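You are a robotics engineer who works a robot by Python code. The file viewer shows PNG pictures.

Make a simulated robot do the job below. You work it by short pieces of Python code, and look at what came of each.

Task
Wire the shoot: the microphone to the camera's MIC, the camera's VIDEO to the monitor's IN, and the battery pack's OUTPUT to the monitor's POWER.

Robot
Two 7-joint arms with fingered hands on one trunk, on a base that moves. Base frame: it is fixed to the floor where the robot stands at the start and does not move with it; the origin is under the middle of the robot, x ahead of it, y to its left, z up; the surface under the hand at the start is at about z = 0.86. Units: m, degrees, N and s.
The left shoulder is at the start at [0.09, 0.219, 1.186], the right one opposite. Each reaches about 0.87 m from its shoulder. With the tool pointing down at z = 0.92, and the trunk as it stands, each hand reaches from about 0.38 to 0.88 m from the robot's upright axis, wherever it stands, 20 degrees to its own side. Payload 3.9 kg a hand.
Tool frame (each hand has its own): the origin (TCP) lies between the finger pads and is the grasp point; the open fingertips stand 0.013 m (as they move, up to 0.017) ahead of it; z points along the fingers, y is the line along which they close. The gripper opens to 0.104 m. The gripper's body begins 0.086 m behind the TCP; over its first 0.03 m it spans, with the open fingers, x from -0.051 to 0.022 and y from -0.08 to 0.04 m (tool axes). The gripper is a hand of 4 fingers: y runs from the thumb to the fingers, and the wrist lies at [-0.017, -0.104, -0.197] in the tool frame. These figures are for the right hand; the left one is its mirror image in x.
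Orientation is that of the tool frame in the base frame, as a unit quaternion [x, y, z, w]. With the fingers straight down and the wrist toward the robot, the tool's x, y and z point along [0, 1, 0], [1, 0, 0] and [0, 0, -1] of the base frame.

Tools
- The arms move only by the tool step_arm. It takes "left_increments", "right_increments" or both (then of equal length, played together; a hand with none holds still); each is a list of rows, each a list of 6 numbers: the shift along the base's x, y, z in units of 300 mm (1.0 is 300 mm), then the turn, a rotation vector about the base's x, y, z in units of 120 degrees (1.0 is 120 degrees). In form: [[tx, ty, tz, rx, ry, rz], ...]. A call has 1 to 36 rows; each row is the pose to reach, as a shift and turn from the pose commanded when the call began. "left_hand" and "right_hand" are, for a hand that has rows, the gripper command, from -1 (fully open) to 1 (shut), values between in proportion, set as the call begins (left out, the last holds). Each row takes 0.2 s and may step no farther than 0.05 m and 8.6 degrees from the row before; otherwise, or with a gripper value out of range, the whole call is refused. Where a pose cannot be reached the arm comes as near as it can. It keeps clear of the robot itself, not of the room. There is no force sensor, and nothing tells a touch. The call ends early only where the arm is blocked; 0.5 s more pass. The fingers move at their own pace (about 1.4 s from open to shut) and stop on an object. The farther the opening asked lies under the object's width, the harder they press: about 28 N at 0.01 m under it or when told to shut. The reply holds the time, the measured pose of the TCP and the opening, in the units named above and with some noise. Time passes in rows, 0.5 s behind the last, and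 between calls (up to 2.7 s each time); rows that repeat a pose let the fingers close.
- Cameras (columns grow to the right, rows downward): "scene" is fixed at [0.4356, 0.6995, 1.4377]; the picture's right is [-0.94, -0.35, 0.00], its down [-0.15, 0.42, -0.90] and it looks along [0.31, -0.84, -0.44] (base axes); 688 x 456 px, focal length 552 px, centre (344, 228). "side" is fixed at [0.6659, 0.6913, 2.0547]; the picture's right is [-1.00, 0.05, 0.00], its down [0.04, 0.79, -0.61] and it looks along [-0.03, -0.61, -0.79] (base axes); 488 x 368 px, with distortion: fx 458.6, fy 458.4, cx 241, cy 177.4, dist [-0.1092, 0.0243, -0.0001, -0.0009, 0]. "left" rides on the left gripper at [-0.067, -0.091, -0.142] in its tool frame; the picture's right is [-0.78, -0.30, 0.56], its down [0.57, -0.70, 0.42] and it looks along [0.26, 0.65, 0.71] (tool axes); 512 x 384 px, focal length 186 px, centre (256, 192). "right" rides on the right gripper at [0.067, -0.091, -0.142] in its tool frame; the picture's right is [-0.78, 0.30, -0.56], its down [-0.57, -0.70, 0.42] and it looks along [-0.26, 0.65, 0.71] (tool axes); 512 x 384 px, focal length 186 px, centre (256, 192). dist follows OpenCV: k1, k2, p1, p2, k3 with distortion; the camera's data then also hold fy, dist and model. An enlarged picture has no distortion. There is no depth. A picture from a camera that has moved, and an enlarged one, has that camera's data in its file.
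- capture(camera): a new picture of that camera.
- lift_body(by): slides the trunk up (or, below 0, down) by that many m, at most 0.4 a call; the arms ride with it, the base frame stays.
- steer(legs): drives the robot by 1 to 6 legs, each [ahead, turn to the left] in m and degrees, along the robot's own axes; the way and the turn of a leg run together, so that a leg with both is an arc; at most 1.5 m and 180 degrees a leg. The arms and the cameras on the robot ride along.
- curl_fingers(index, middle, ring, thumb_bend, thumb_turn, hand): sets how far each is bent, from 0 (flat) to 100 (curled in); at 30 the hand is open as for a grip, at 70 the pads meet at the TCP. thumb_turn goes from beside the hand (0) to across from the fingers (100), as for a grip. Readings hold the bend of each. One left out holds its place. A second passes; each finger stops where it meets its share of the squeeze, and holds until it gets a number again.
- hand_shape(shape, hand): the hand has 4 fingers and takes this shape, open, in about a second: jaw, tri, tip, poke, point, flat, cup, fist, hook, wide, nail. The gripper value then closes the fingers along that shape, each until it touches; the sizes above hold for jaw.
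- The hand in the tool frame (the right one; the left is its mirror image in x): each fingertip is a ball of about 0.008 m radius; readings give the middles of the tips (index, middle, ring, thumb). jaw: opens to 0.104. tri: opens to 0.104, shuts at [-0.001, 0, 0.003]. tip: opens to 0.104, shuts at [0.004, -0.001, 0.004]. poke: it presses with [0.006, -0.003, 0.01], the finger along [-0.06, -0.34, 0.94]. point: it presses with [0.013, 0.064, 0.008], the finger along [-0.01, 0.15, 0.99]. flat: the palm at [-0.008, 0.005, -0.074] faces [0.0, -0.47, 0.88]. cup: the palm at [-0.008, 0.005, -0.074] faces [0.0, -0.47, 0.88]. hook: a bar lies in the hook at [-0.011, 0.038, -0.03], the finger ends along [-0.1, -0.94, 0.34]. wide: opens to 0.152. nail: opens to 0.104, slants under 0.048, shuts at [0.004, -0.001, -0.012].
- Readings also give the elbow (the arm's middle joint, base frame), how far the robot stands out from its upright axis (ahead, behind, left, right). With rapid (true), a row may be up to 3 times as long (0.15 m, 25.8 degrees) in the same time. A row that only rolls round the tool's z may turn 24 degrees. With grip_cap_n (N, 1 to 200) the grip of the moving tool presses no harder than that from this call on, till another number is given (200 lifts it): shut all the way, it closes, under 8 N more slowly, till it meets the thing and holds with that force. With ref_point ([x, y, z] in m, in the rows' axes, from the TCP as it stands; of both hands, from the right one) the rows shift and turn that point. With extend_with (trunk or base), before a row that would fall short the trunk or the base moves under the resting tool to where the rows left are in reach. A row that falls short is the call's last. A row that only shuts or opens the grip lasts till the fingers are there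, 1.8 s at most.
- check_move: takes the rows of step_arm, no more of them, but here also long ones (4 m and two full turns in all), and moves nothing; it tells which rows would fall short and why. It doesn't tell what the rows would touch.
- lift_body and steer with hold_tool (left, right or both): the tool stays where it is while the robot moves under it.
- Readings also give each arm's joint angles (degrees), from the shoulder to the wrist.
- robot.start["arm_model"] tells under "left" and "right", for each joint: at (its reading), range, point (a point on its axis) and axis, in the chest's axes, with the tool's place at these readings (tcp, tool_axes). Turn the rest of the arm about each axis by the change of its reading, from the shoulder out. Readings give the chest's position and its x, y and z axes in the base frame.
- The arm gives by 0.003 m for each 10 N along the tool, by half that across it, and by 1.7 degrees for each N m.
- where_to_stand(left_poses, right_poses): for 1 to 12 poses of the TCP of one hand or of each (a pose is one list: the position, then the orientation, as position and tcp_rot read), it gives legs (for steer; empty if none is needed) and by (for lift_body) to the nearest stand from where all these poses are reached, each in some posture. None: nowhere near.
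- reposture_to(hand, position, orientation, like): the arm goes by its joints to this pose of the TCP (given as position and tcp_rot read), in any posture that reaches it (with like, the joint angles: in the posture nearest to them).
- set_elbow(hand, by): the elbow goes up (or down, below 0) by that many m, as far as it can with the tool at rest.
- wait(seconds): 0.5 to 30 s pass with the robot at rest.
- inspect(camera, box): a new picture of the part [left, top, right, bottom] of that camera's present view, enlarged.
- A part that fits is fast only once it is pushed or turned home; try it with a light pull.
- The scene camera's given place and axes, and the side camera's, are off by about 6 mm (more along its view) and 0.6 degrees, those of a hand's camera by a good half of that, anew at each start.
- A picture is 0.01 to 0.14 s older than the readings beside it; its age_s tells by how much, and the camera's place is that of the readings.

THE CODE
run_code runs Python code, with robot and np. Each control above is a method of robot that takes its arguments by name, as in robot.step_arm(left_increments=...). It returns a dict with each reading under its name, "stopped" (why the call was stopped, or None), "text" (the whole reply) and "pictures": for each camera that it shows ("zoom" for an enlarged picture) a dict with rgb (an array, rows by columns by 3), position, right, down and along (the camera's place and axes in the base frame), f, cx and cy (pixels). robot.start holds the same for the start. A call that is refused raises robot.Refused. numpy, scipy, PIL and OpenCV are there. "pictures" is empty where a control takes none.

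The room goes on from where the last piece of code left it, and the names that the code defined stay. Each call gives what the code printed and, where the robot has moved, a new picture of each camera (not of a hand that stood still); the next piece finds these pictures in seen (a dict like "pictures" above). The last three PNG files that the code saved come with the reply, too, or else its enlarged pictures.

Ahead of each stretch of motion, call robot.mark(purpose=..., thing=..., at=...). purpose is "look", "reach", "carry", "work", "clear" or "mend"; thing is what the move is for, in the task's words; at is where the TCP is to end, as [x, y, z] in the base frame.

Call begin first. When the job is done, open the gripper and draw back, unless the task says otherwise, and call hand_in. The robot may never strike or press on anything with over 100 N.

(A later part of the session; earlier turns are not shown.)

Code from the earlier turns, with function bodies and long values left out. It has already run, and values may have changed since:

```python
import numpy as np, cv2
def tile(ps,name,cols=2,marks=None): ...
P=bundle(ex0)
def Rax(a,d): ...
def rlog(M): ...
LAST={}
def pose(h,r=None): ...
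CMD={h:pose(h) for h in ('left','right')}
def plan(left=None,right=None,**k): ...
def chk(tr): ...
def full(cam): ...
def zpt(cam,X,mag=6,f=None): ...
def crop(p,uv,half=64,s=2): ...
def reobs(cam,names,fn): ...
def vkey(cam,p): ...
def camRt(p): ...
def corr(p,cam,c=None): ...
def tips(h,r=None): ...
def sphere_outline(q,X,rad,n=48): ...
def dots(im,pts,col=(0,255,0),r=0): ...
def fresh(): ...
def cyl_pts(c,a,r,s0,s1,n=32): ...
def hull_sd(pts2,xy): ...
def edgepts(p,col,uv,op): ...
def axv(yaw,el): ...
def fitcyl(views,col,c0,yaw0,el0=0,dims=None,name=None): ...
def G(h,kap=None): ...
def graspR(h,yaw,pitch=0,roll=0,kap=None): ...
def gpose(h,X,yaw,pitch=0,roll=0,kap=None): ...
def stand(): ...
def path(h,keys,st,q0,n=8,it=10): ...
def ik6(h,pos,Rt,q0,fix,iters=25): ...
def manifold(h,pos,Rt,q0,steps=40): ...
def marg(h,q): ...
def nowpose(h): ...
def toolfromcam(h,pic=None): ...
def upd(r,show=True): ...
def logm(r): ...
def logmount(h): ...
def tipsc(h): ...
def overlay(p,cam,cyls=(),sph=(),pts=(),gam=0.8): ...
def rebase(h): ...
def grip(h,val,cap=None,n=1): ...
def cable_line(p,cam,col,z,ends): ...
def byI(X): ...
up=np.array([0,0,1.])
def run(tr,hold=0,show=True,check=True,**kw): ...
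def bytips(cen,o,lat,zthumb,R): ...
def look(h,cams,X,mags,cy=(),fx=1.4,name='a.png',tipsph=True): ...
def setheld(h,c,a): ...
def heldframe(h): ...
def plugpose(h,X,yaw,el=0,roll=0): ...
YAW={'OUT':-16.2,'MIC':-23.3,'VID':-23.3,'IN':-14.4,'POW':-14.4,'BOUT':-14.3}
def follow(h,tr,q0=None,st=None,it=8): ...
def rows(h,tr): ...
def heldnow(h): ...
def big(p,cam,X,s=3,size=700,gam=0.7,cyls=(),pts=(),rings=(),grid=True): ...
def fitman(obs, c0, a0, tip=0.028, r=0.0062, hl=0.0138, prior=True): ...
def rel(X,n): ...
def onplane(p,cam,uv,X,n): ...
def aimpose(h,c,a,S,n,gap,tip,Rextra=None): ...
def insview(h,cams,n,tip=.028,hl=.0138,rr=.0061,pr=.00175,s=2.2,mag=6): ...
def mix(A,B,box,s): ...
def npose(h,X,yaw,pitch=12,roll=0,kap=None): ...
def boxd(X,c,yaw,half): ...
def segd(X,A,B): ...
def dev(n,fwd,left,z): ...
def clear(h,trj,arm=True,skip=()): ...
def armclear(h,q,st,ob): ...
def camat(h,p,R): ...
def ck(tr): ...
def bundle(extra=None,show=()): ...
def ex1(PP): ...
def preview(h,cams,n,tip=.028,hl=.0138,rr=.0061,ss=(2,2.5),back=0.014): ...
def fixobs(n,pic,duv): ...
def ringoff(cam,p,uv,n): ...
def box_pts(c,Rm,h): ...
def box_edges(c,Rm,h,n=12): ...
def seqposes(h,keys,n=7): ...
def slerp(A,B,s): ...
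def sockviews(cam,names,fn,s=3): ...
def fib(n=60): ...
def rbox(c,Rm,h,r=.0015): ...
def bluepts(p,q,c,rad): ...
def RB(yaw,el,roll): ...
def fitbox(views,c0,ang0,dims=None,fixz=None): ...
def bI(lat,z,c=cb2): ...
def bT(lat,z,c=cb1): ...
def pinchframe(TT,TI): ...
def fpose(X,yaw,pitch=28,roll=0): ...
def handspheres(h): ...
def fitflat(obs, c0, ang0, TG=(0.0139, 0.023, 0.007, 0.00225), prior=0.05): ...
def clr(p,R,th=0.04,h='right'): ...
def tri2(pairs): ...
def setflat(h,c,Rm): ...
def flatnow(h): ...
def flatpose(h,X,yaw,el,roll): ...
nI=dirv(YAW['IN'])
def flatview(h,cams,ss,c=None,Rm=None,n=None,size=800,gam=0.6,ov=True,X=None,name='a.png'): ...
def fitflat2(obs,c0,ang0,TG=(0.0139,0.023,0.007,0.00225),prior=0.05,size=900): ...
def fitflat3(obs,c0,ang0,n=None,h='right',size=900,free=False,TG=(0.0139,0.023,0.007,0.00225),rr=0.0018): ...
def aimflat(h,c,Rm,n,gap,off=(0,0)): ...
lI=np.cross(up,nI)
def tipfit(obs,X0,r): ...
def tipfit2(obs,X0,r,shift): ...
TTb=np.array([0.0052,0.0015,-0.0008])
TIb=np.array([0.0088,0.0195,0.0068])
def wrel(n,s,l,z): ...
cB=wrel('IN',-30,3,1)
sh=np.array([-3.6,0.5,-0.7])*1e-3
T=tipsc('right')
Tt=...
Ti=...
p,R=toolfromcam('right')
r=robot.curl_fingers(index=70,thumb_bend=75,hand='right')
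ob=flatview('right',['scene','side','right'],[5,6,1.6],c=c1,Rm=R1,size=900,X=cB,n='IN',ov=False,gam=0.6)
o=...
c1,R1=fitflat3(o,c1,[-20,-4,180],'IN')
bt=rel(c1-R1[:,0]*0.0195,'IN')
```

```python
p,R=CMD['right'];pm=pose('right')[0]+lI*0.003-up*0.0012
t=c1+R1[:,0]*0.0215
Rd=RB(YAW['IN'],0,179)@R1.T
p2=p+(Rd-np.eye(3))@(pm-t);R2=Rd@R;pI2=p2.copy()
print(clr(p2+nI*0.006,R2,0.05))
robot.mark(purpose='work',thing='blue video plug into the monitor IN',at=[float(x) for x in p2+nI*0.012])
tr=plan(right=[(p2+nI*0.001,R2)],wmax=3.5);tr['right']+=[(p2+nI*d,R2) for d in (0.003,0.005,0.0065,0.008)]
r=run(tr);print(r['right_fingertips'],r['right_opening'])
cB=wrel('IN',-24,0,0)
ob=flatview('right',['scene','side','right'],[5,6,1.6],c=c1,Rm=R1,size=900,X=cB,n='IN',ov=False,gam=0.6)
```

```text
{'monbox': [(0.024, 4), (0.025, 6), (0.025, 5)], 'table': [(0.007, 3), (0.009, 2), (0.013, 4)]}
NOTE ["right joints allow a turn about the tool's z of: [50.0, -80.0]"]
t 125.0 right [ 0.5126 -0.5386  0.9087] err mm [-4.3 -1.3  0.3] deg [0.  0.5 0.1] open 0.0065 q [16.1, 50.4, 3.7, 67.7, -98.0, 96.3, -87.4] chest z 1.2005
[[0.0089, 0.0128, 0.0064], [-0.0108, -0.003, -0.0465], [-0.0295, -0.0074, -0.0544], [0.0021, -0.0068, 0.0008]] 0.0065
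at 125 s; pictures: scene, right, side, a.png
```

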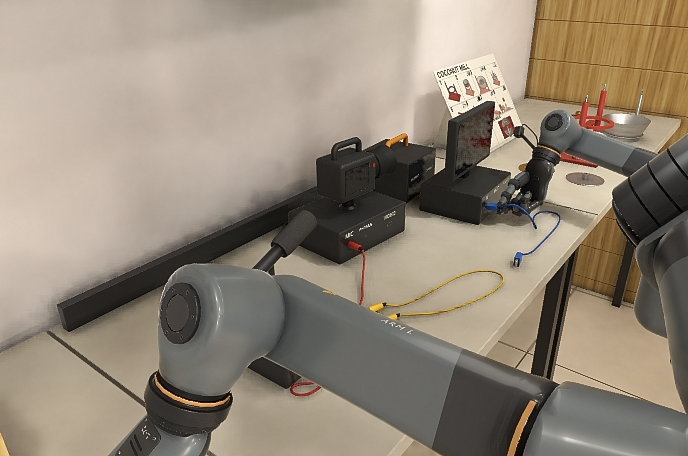

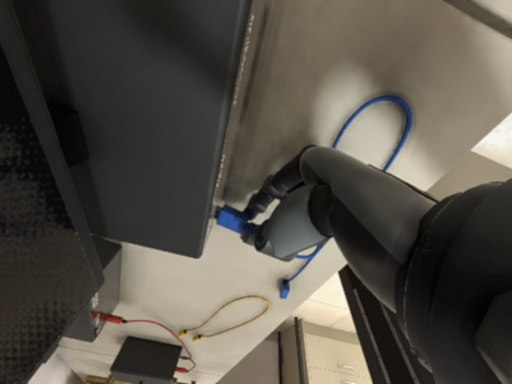

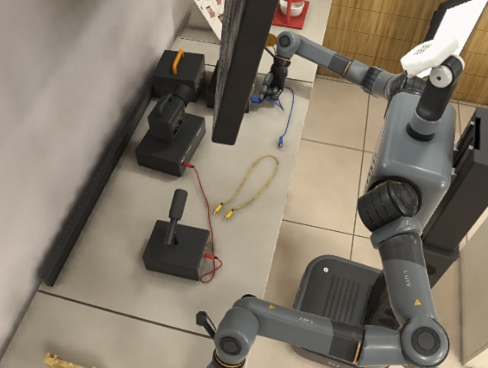

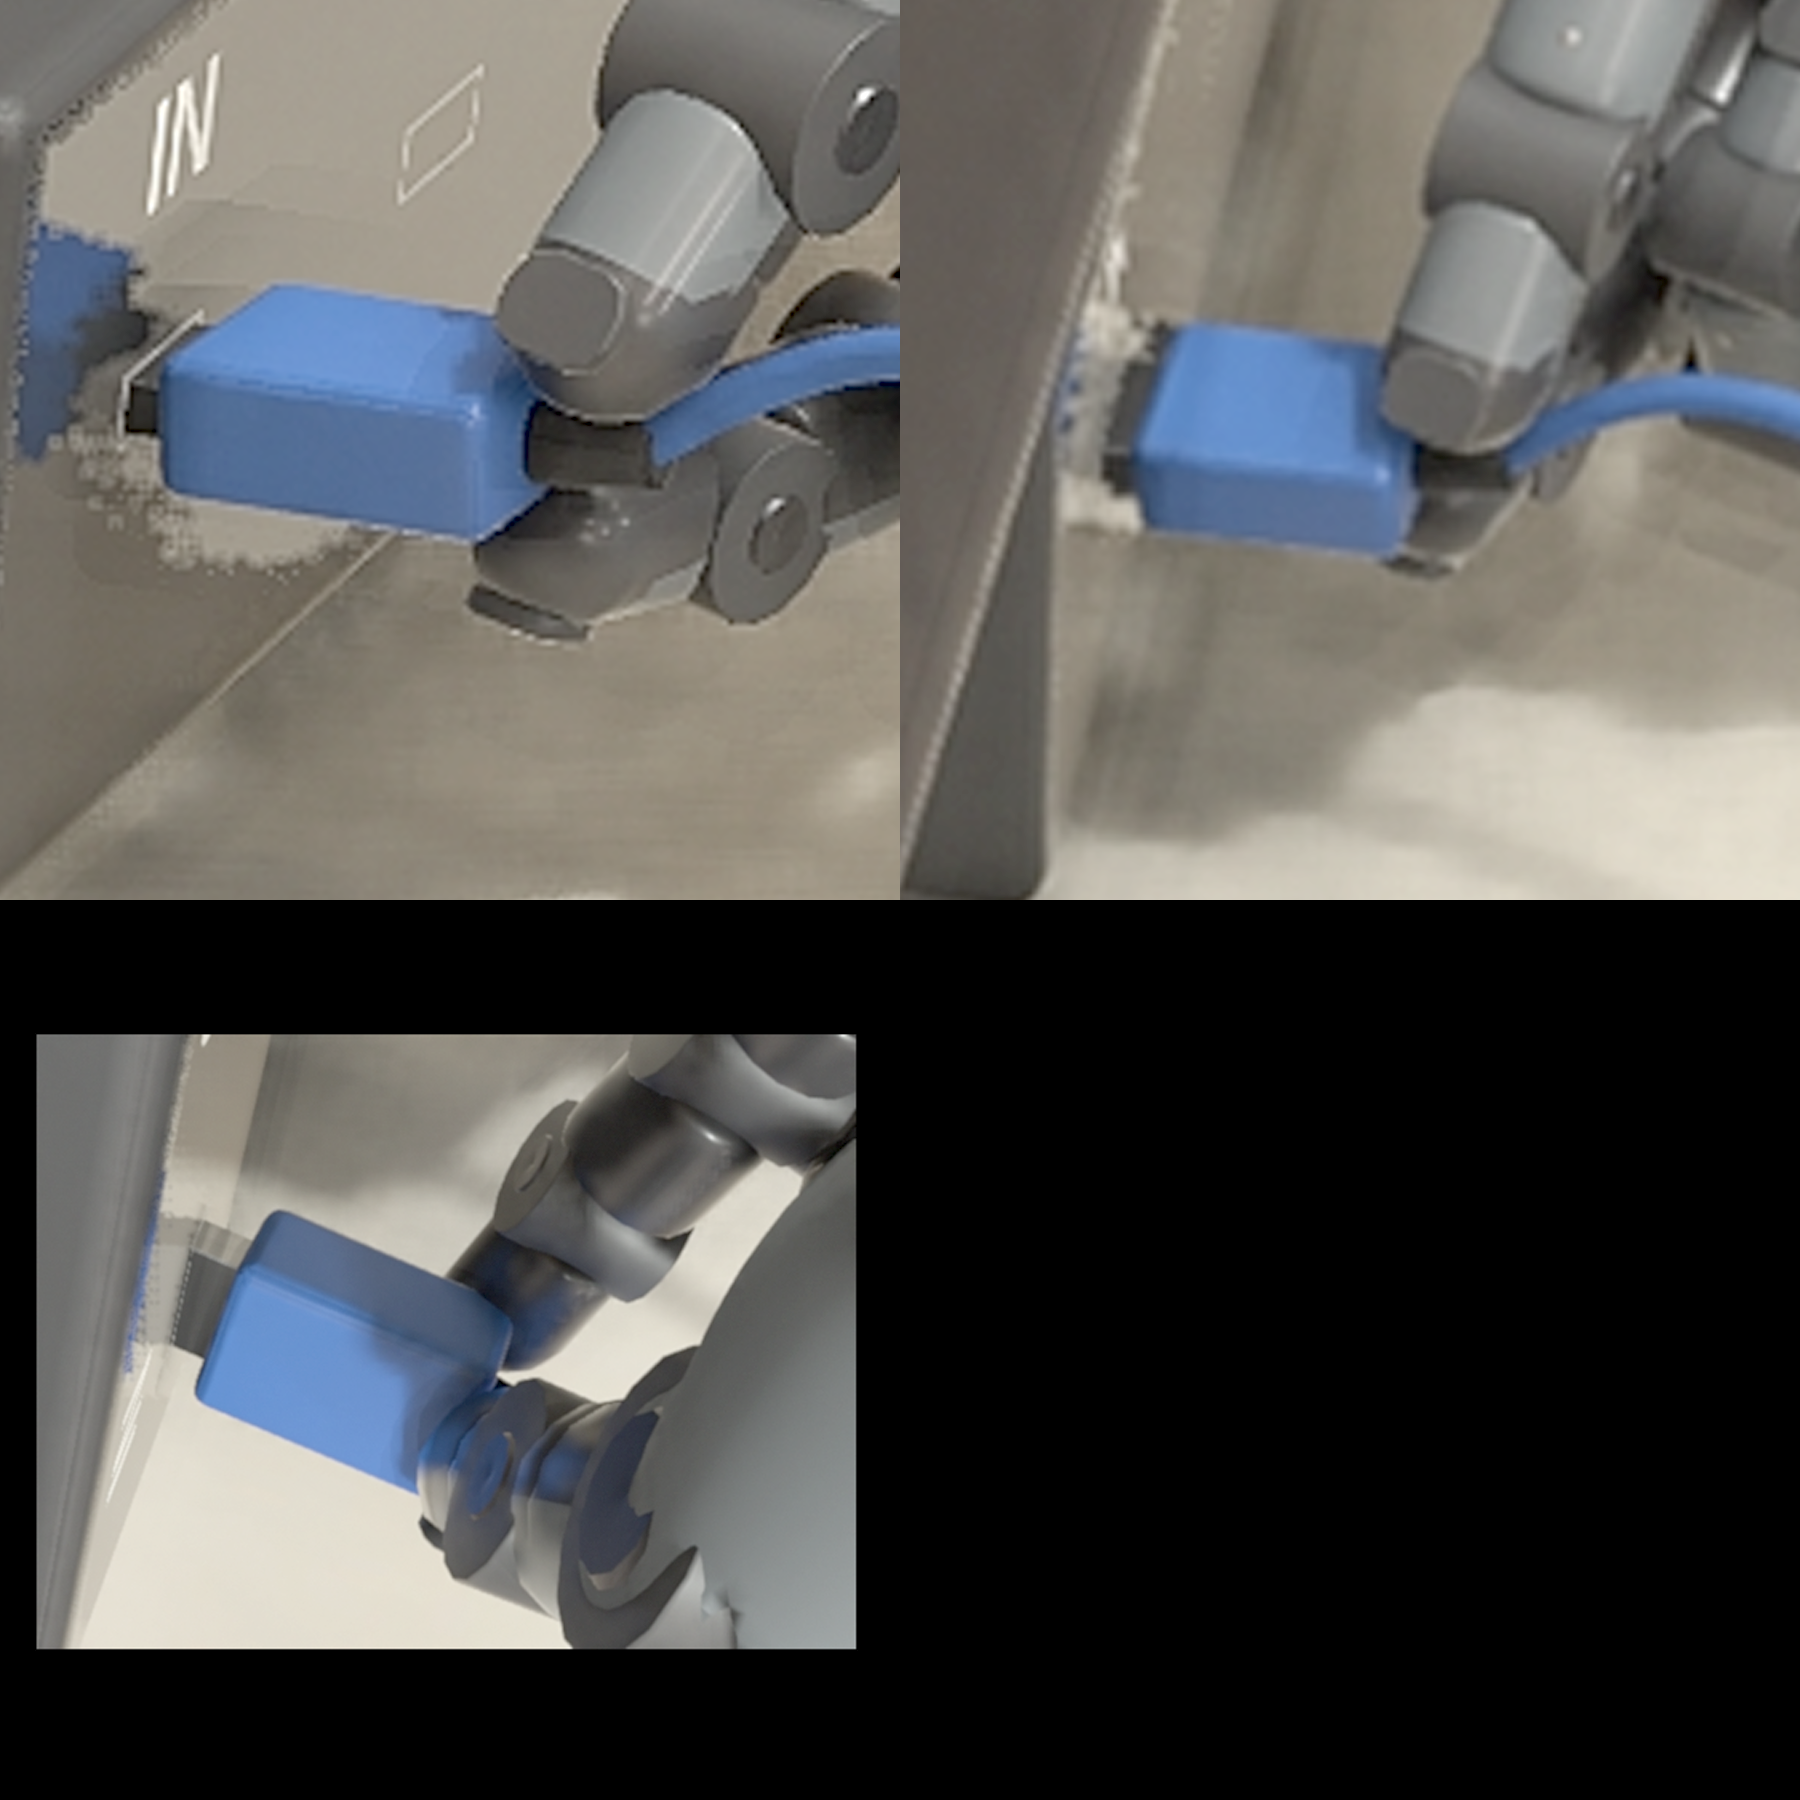

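```python
o=[ob[0]+({'edge':[(161,400),(163,465),(200,496),(330,518),(455,538),(510,520),(300,286),(450,311),(185,347),(240,304)]},),
   ob[1]+({'edge':[(1135,470),(1139,510),(1175,530),(1280,543),(1375,555),(1220,325),(1340,340),(1158,380)]},),
   ob[2]+({'edge':[(300,1215),(400,1260),(490,1303),(508,1345),(400,1486),(300,1443),(215,1407),(202,1360),(245,1255)]},)]
c1,R1=fitflat3(o,c1,[-20,-4,180],'IN');bt=rel(c1-R1[:,0]*0.0195,'IN');print(rel(c1,'IN'),'boot',bt)
```

```text
[ 0.5347 -0.5372  0.9019] [-20.3  -6.7 179.1] camshift [-3.8  1.4  0.5] dims [ 0.01 -0.01 -0.01] 
res [-0.37 -0.45 -0.11 -0.12 -0.21  0.47 -0.03 -0.1   0.03  0.39  0.13  0.24
  0.   -0.    0.02 -0.26 -0.31  0.48  0.02 -0.07 -0.39  0.29 -0.17 -0.16
 -0.09  0.17  0.15  0.02 -0.03  0.   -0.38  0.14  0.05  0.12 -0.15 -0.07]
sd [0.12 0.35 0.23 0.22 0.47 0.75]
tip rel [ 4.5 -0.   0.1]
[-18.3   2.3   2.8] boot [-37.5   4.3   5. ]
at 125 s; pictures: none, as the robot has not moved
```

```python
p,R=CMD['right'];pm=pose('right')[0]+lI*0.003-up*0.0012
t=c1-R1[:,0]*0.0195;Rd=Rax(lI,5)
p2=p+(Rd-np.eye(3))@(pm-t)-lI*0.0038-up*0.0046;R2=Rd@R
print(clr(p2,R2,0.03))
tr={'right':[(p+(p2-p)*s,Rax(lI,5*s)@R) for s in (0.35,0.7,1)]+[(p2+nI*d,R2) for d in (0.0012,0.0024)]}
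r=run(tr);print(r['right_fingertips'],r['right_opening'])
ob=flatview('right',['scene','side','right'],[5,6,1.6],c=c1,Rm=R1,size=900,X=cB,n='IN',ov=False,gam=0.6)
```

```text
{'monbox': [(0.021, 6), (0.023, 5), (0.024, 4)], 'table': [(0.003, 3), (0.005, 2), (0.008, 4)]}
NOTE ["right joints allow a turn about the tool's z of: [40.0, -80.0]"]
t 126.5 right [ 0.514  -0.543   0.9049] err mm [-4.6 -1.4  0.9] deg [0.2 0.4 0.4] open 0.0062 q [20.4, 51.1, 0.5, 62.9, -99.0, 99.8, -86.4] chest z 1.1995
[[0.0083, 0.0146, 0.0064], [-0.0108, -0.003, -0.0465], [-0.0295, -0.0074, -0.0544], [0.0011, -0.0061, 0.0017]] 0.0062
at 126 s; pictures: scene, right, side, a.png
```

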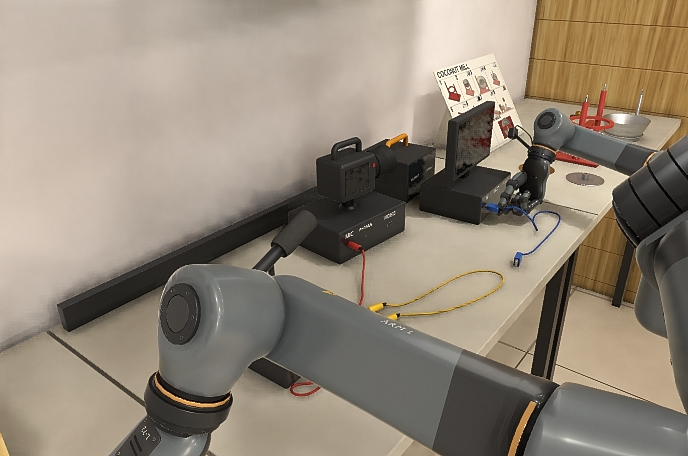

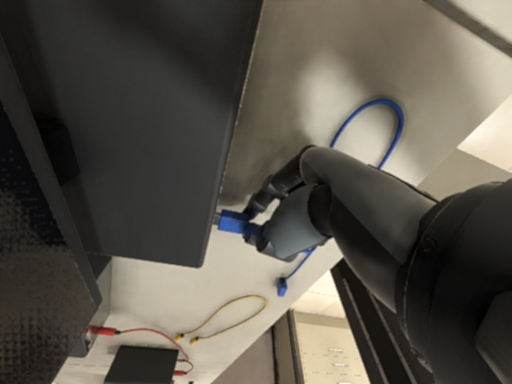

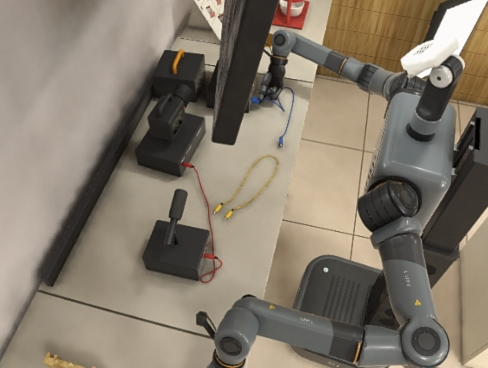

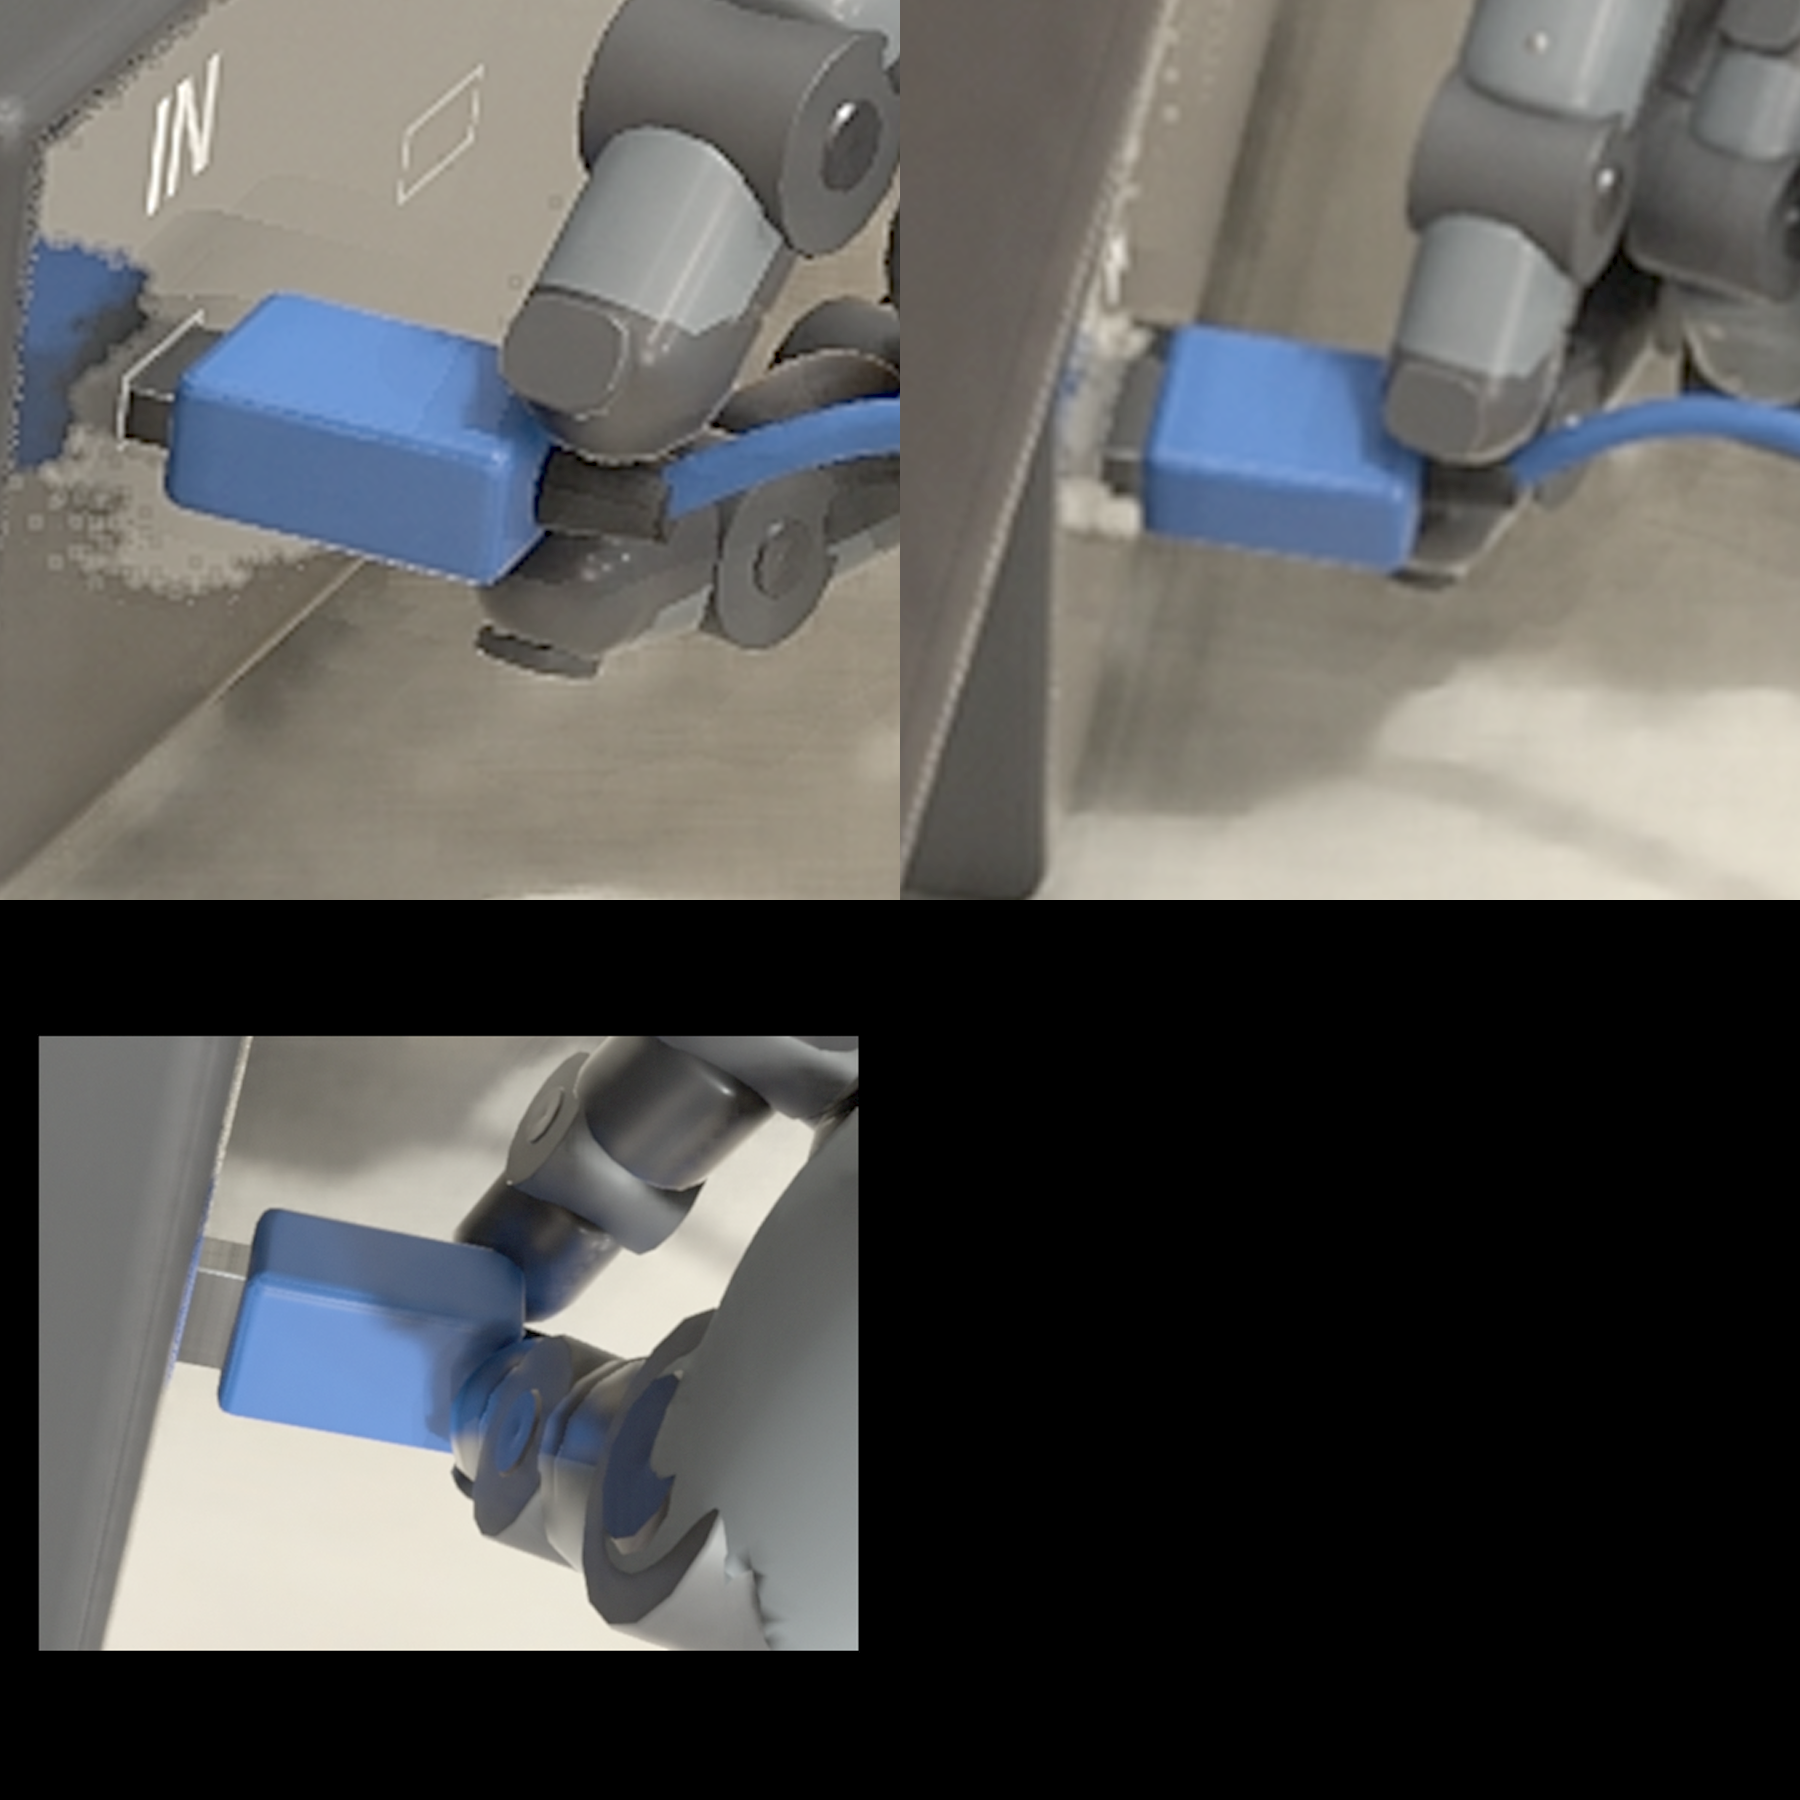

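```python
o=[ob[0]+({'edge':[(174,410),(167,475),(200,514),(340,551),(470,584),(520,558),(310,298),(450,335),(200,355),(250,312)]},),
   ob[1]+({'edge':[(1143,475),(1144,515),(1180,539),(1280,555),(1380,571),(1220,327),(1340,347),(1162,380)]},),
   ob[2]+({'edge':[(295,1211),(400,1232),(495,1251),(524,1290),(430,1448),(330,1431),(240,1415),(221,1375),(253,1245)]},)]
c1,R1=fitflat3(o,c1,[-14,0,180],'IN');bt=rel(c1-R1[:,0]*0.0195,'IN');print(rel(c1,'IN'),'boot',bt)
ob4=flatview('right',['scene'],[12],c=c1,Rm=R1,size=900,X=P['IN']-nI*0.002,n='IN',ov=False,gam=0.5)
```

```text
[ 0.5343 -0.539   0.8989] [-14.4   1.3 177.5] camshift [-2.4  1.6 -0.7] dims [ 0.01 -0.    0.01] 
res [-0.38 -0.45 -0.07 -0.07 -0.15  0.38  0.07 -0.02  0.34  0.02  0.3  -0.02
  0.12  0.15  0.19  0.02 -0.12  0.52  0.05  0.01 -0.03  0.06  0.01  0.03
 -0.02  0.11 -0.02 -0.01 -0.04 -0.06 -0.24  0.16 -0.07  0.07 -0.    0.05]
sd [0.1  0.36 0.23 0.56 0.54 0.85]
tip rel [4.8 0.4 0.2]
[-18.2   0.4  -0.3] boot [-37.7   0.4  -0.7]
at 126 s; pictures: a.png
```

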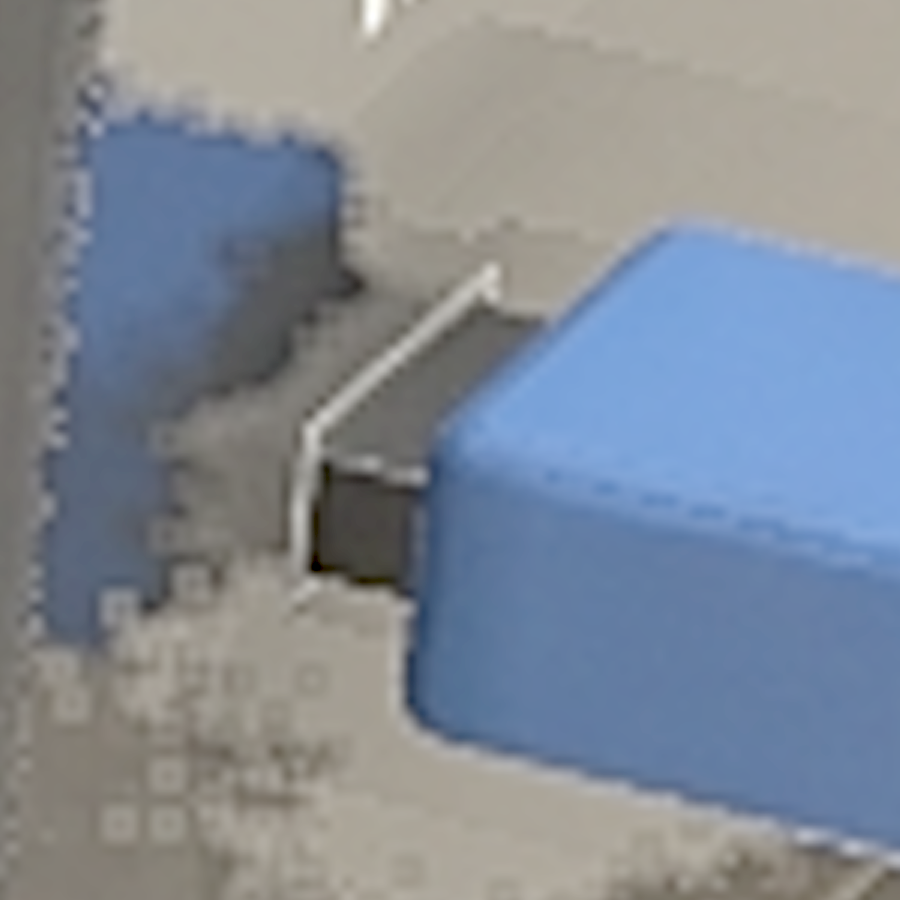

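```python
p,R=CMD['right']
r=run({'right':[(p+nI*d,R) for d in (0.001,0.002,0.003,0.004)]});print(r['right_fingertips'],r['right_opening'])
ob=flatview('right',['scene','side'],[5,6],c=c1,Rm=R1,size=900,X=cB,n='IN',ov=False,gam=0.6)
```

```text
NOTE ["right joints allow a turn about the tool's z of: [40.0, -80.0]"]
t 127.8 right [ 0.5212 -0.5431  0.9049] err mm [-1.3 -0.5  0.9] deg [0.  0.4 0.4] open 0.0069 q [21.4, 50.8, 0.0, 61.8, -99.3, 99.5, -86.5] chest z 1.1993
[[0.0085, 0.0156, 0.0067], [-0.0108, -0.003, -0.0465], [-0.0295, -0.0074, -0.0544], [0.0044, -0.0055, 0.0012]] 0.0069
at 128 s; pictures: scene, right, side, a.png
```

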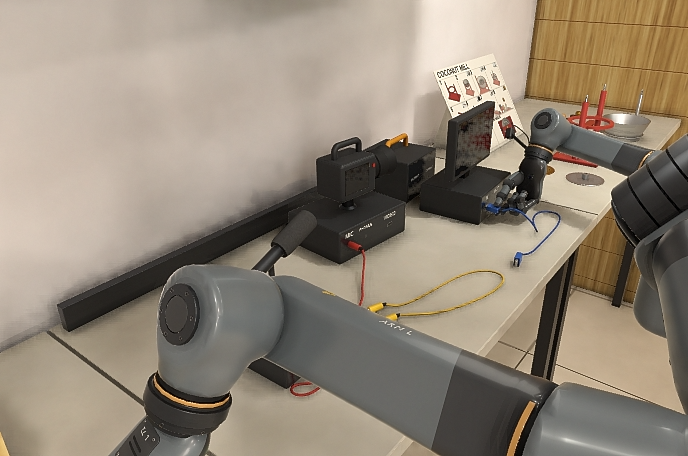

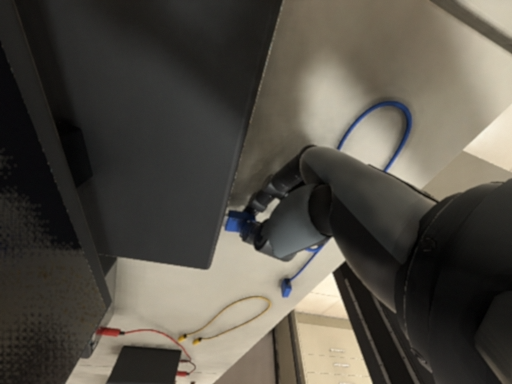

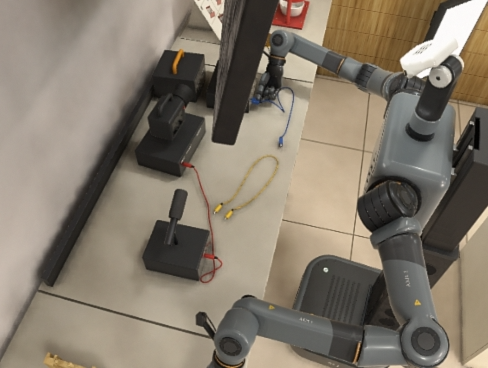

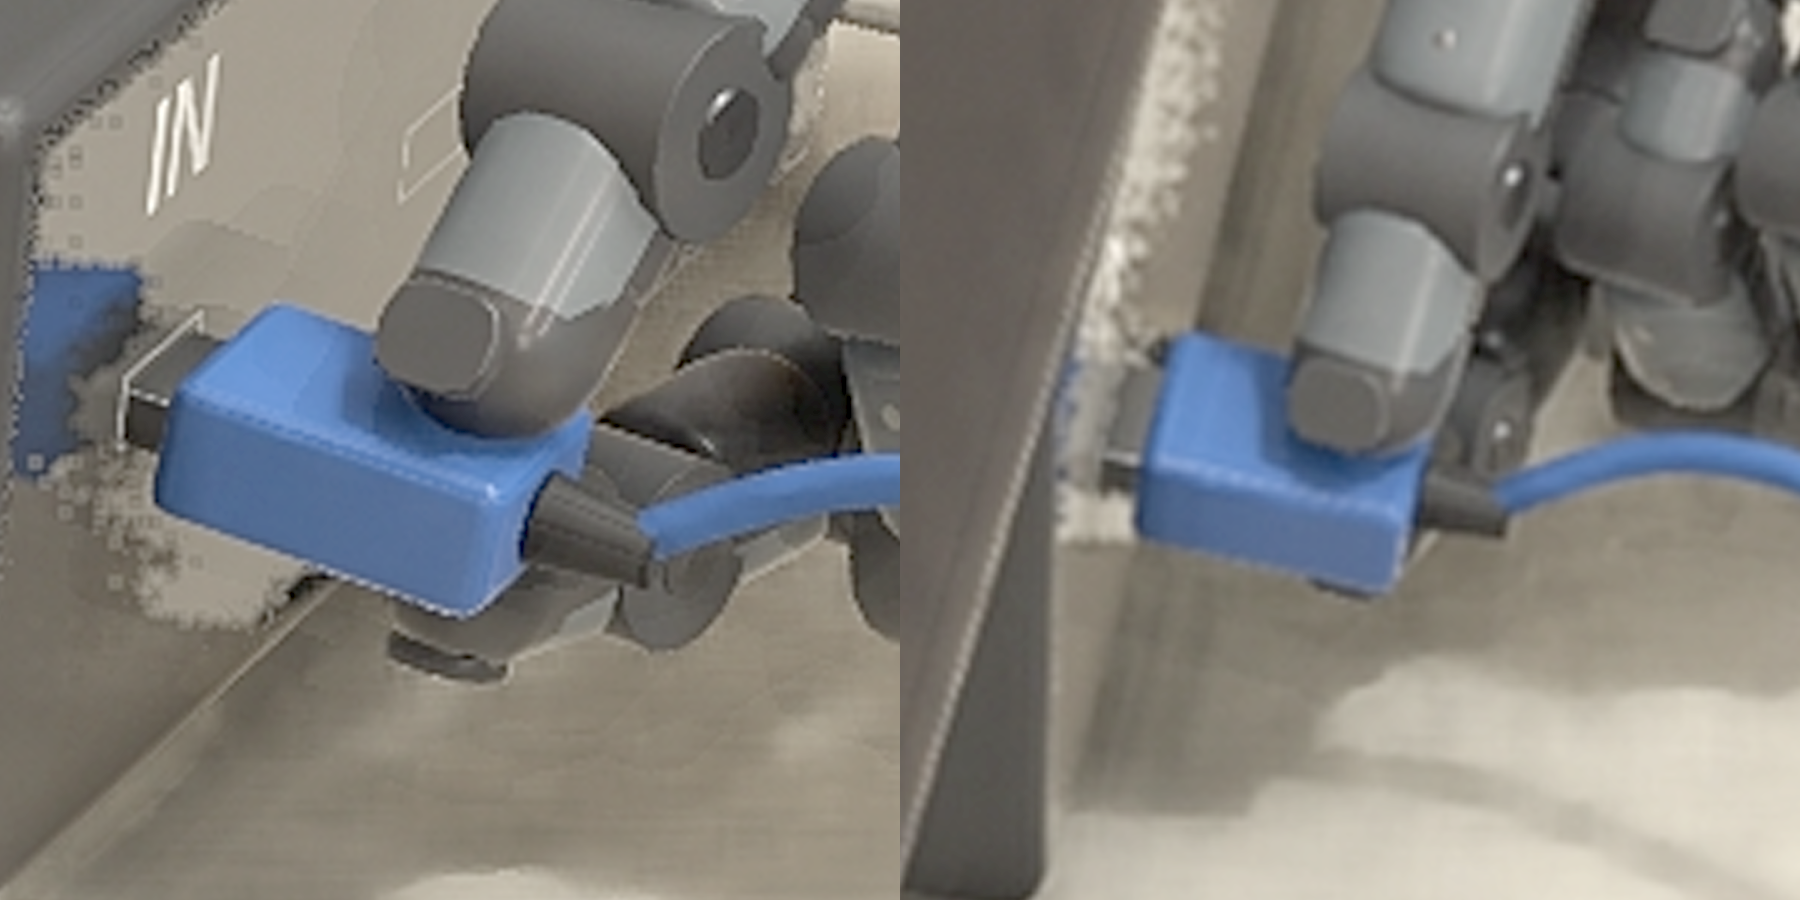

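```python
o=[ob[0]+({'edge':[(166,430),(158,480),(190,522),(320,571),(440,612),(500,582),(310,309),(365,329),(195,367),(245,324)]},),
   ob[1]+({'edge':[(1138,480),(1137,515),(1170,544),(1270,570),(1370,593),(1405,550),(1215,334),(1280,349),(1160,385)]},)]
c1,R1=fitflat3(o,c1,[-18,8,180],'IN');print(rel(c1,'IN'))
ims=[]
for cam,X,s in (('scene',np.array([0.459,-0.345,0.872]),9),('side',np.array([0.459,-0.355,0.872]),10),('scene',P['VID'],12),('scene',(P['IN']+P['POW'])/2,12)):
    full(cam);p=zpt(cam,X,6);ims.append(big(p,cam,X,s,800,gam=0.7)[0])
tile(ims,'a.png')
```

```text
[ 0.5348 -0.5389  0.8972] [-14.8   6.2 176.8] camshift [0. 0. 0.] dims [-0. -0.  0.] 
res [-0.43 -0.64 -0.2   0.02 -0.09 -0.09  0.05 -0.02  0.23 -0.05  0.37 -0.14
 -0.04  0.29  0.32  0.01 -0.02 -0.04  0.59  0.01  0.   -0.03  0.    0.
  0.   -0.01 -0.01  0.02]
sd [0.11 0.37 0.24 1.23 1.14 1.11]
tip rel [5.2 0.6 0.5]
[-17.7   0.7  -2. ]
at 128 s; pictures: a.png
```

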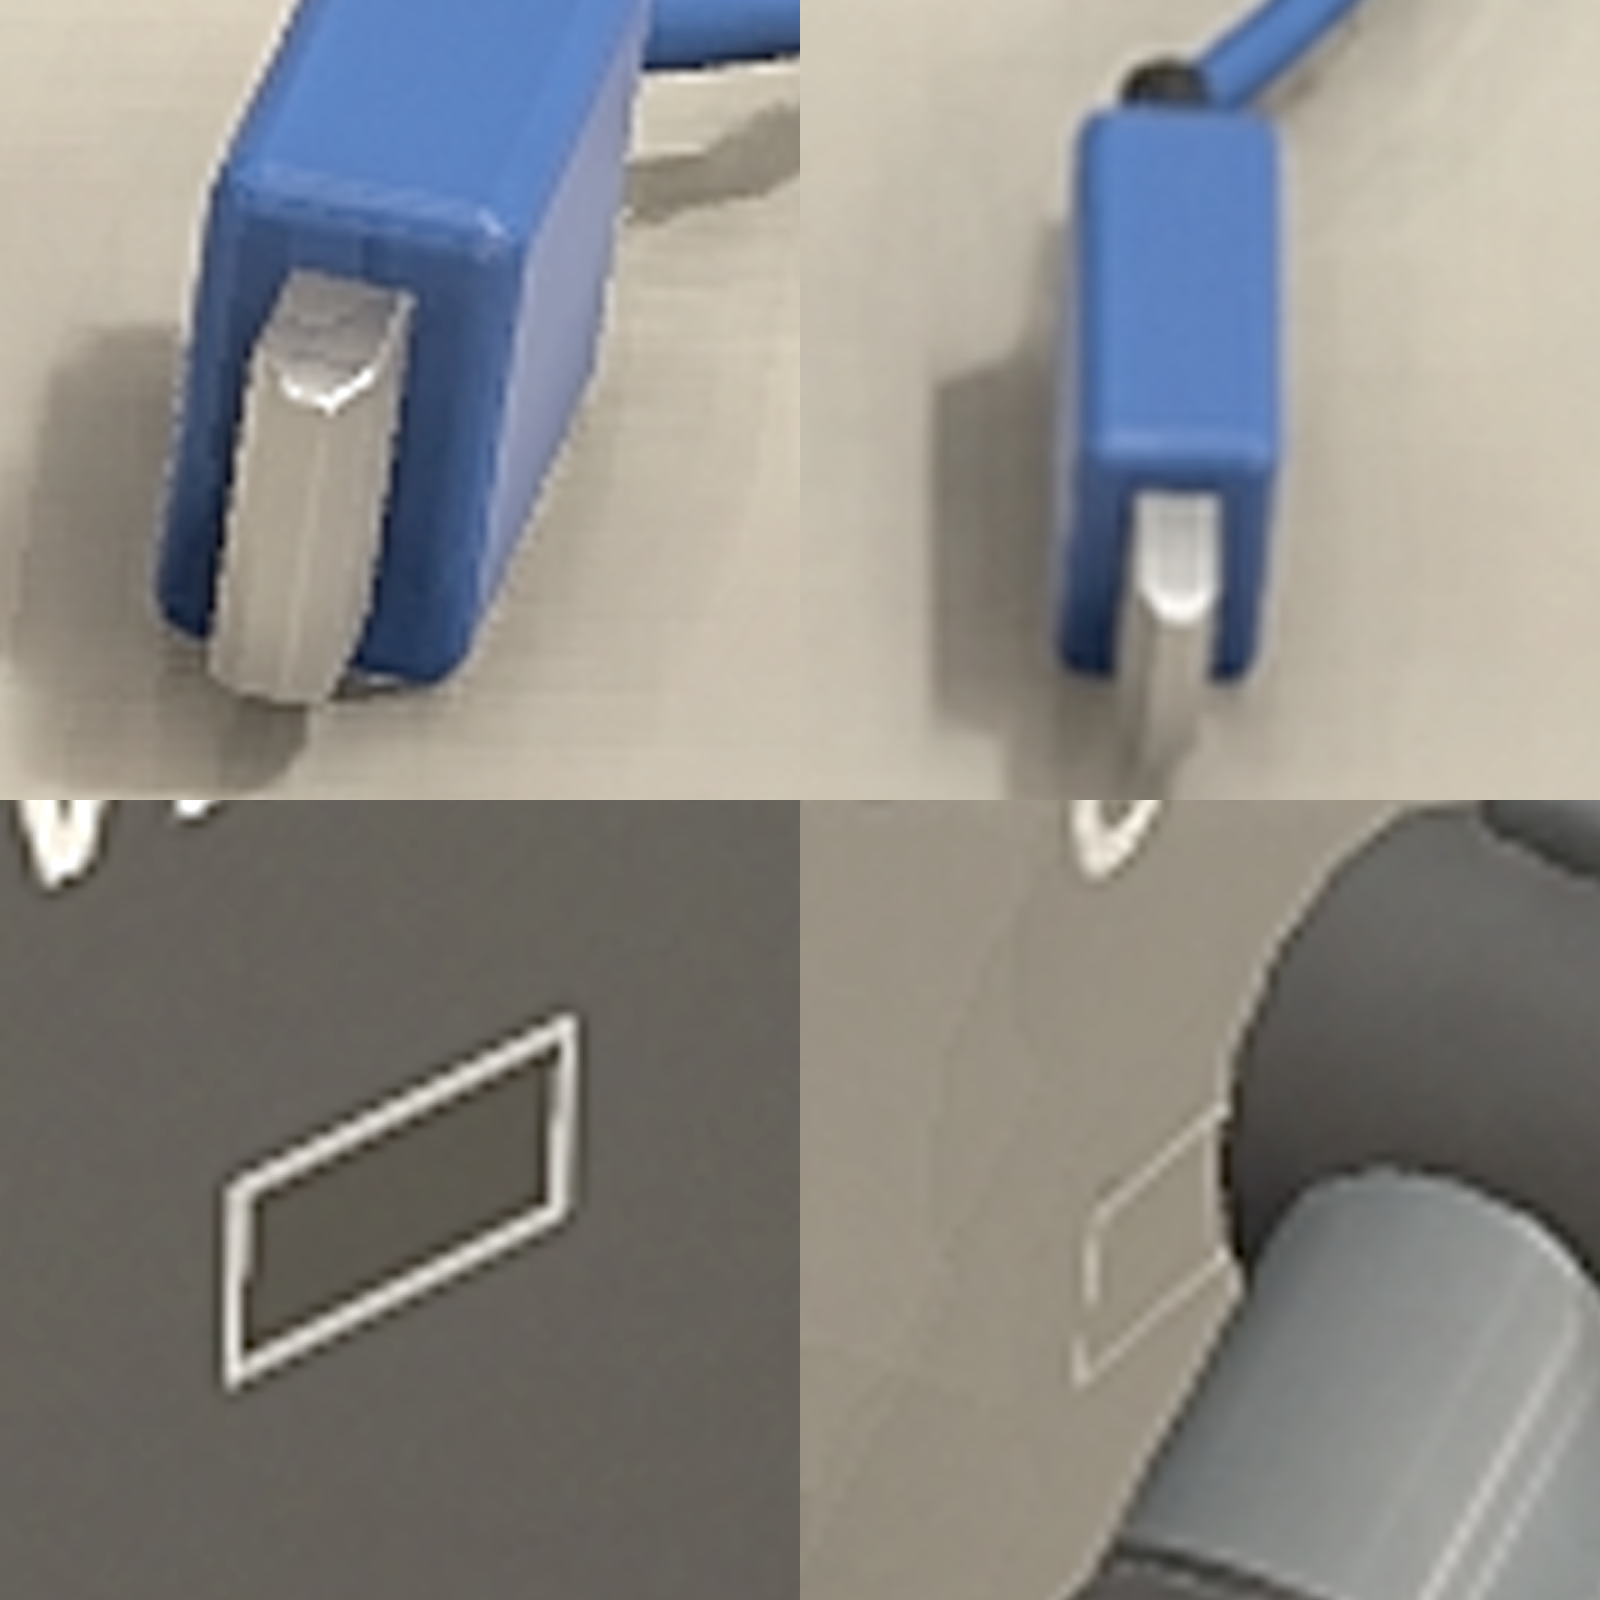

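```python
p,R=CMD['right']
robot.mark(purpose='mend',thing='blue video plug: index to its back face',at=[float(x) for x in p-nI*0.016-lI*0.008+up*0.012])
r=robot.curl_fingers(index=55,thumb_bend=69,hand='right');upd(r,False)
print(r['right_fingertips'],r['right_bend'],r['right_opening'])
cB=wrel('IN',-26,0,-3)
ob=flatview('right',['scene','side','right'],[5,6,1.6],c=c1,Rm=R1,size=900,X=cB,n='IN',ov=False,gam=0.6)
T=tipsc('right');print([rel(t,'IN') for t in T])
```

```text
[[0.0084, 0.0273, 0.0036], [-0.0108, -0.003, -0.0465], [-0.0295, -0.0074, -0.0544], [0.0045, -0.011, 0.0042]] [55.0, 93.0, 95.0, 69.0, 99.0] 0.024
[array([-27.1, -14.2, -22. ]), array([-52.7, -43.3,  25.9]), array([-71.2, -42.2,  35.2]), array([-21. ,  -1.9,  13.9])]
at 129 s; pictures: scene, right, side, a.png
```

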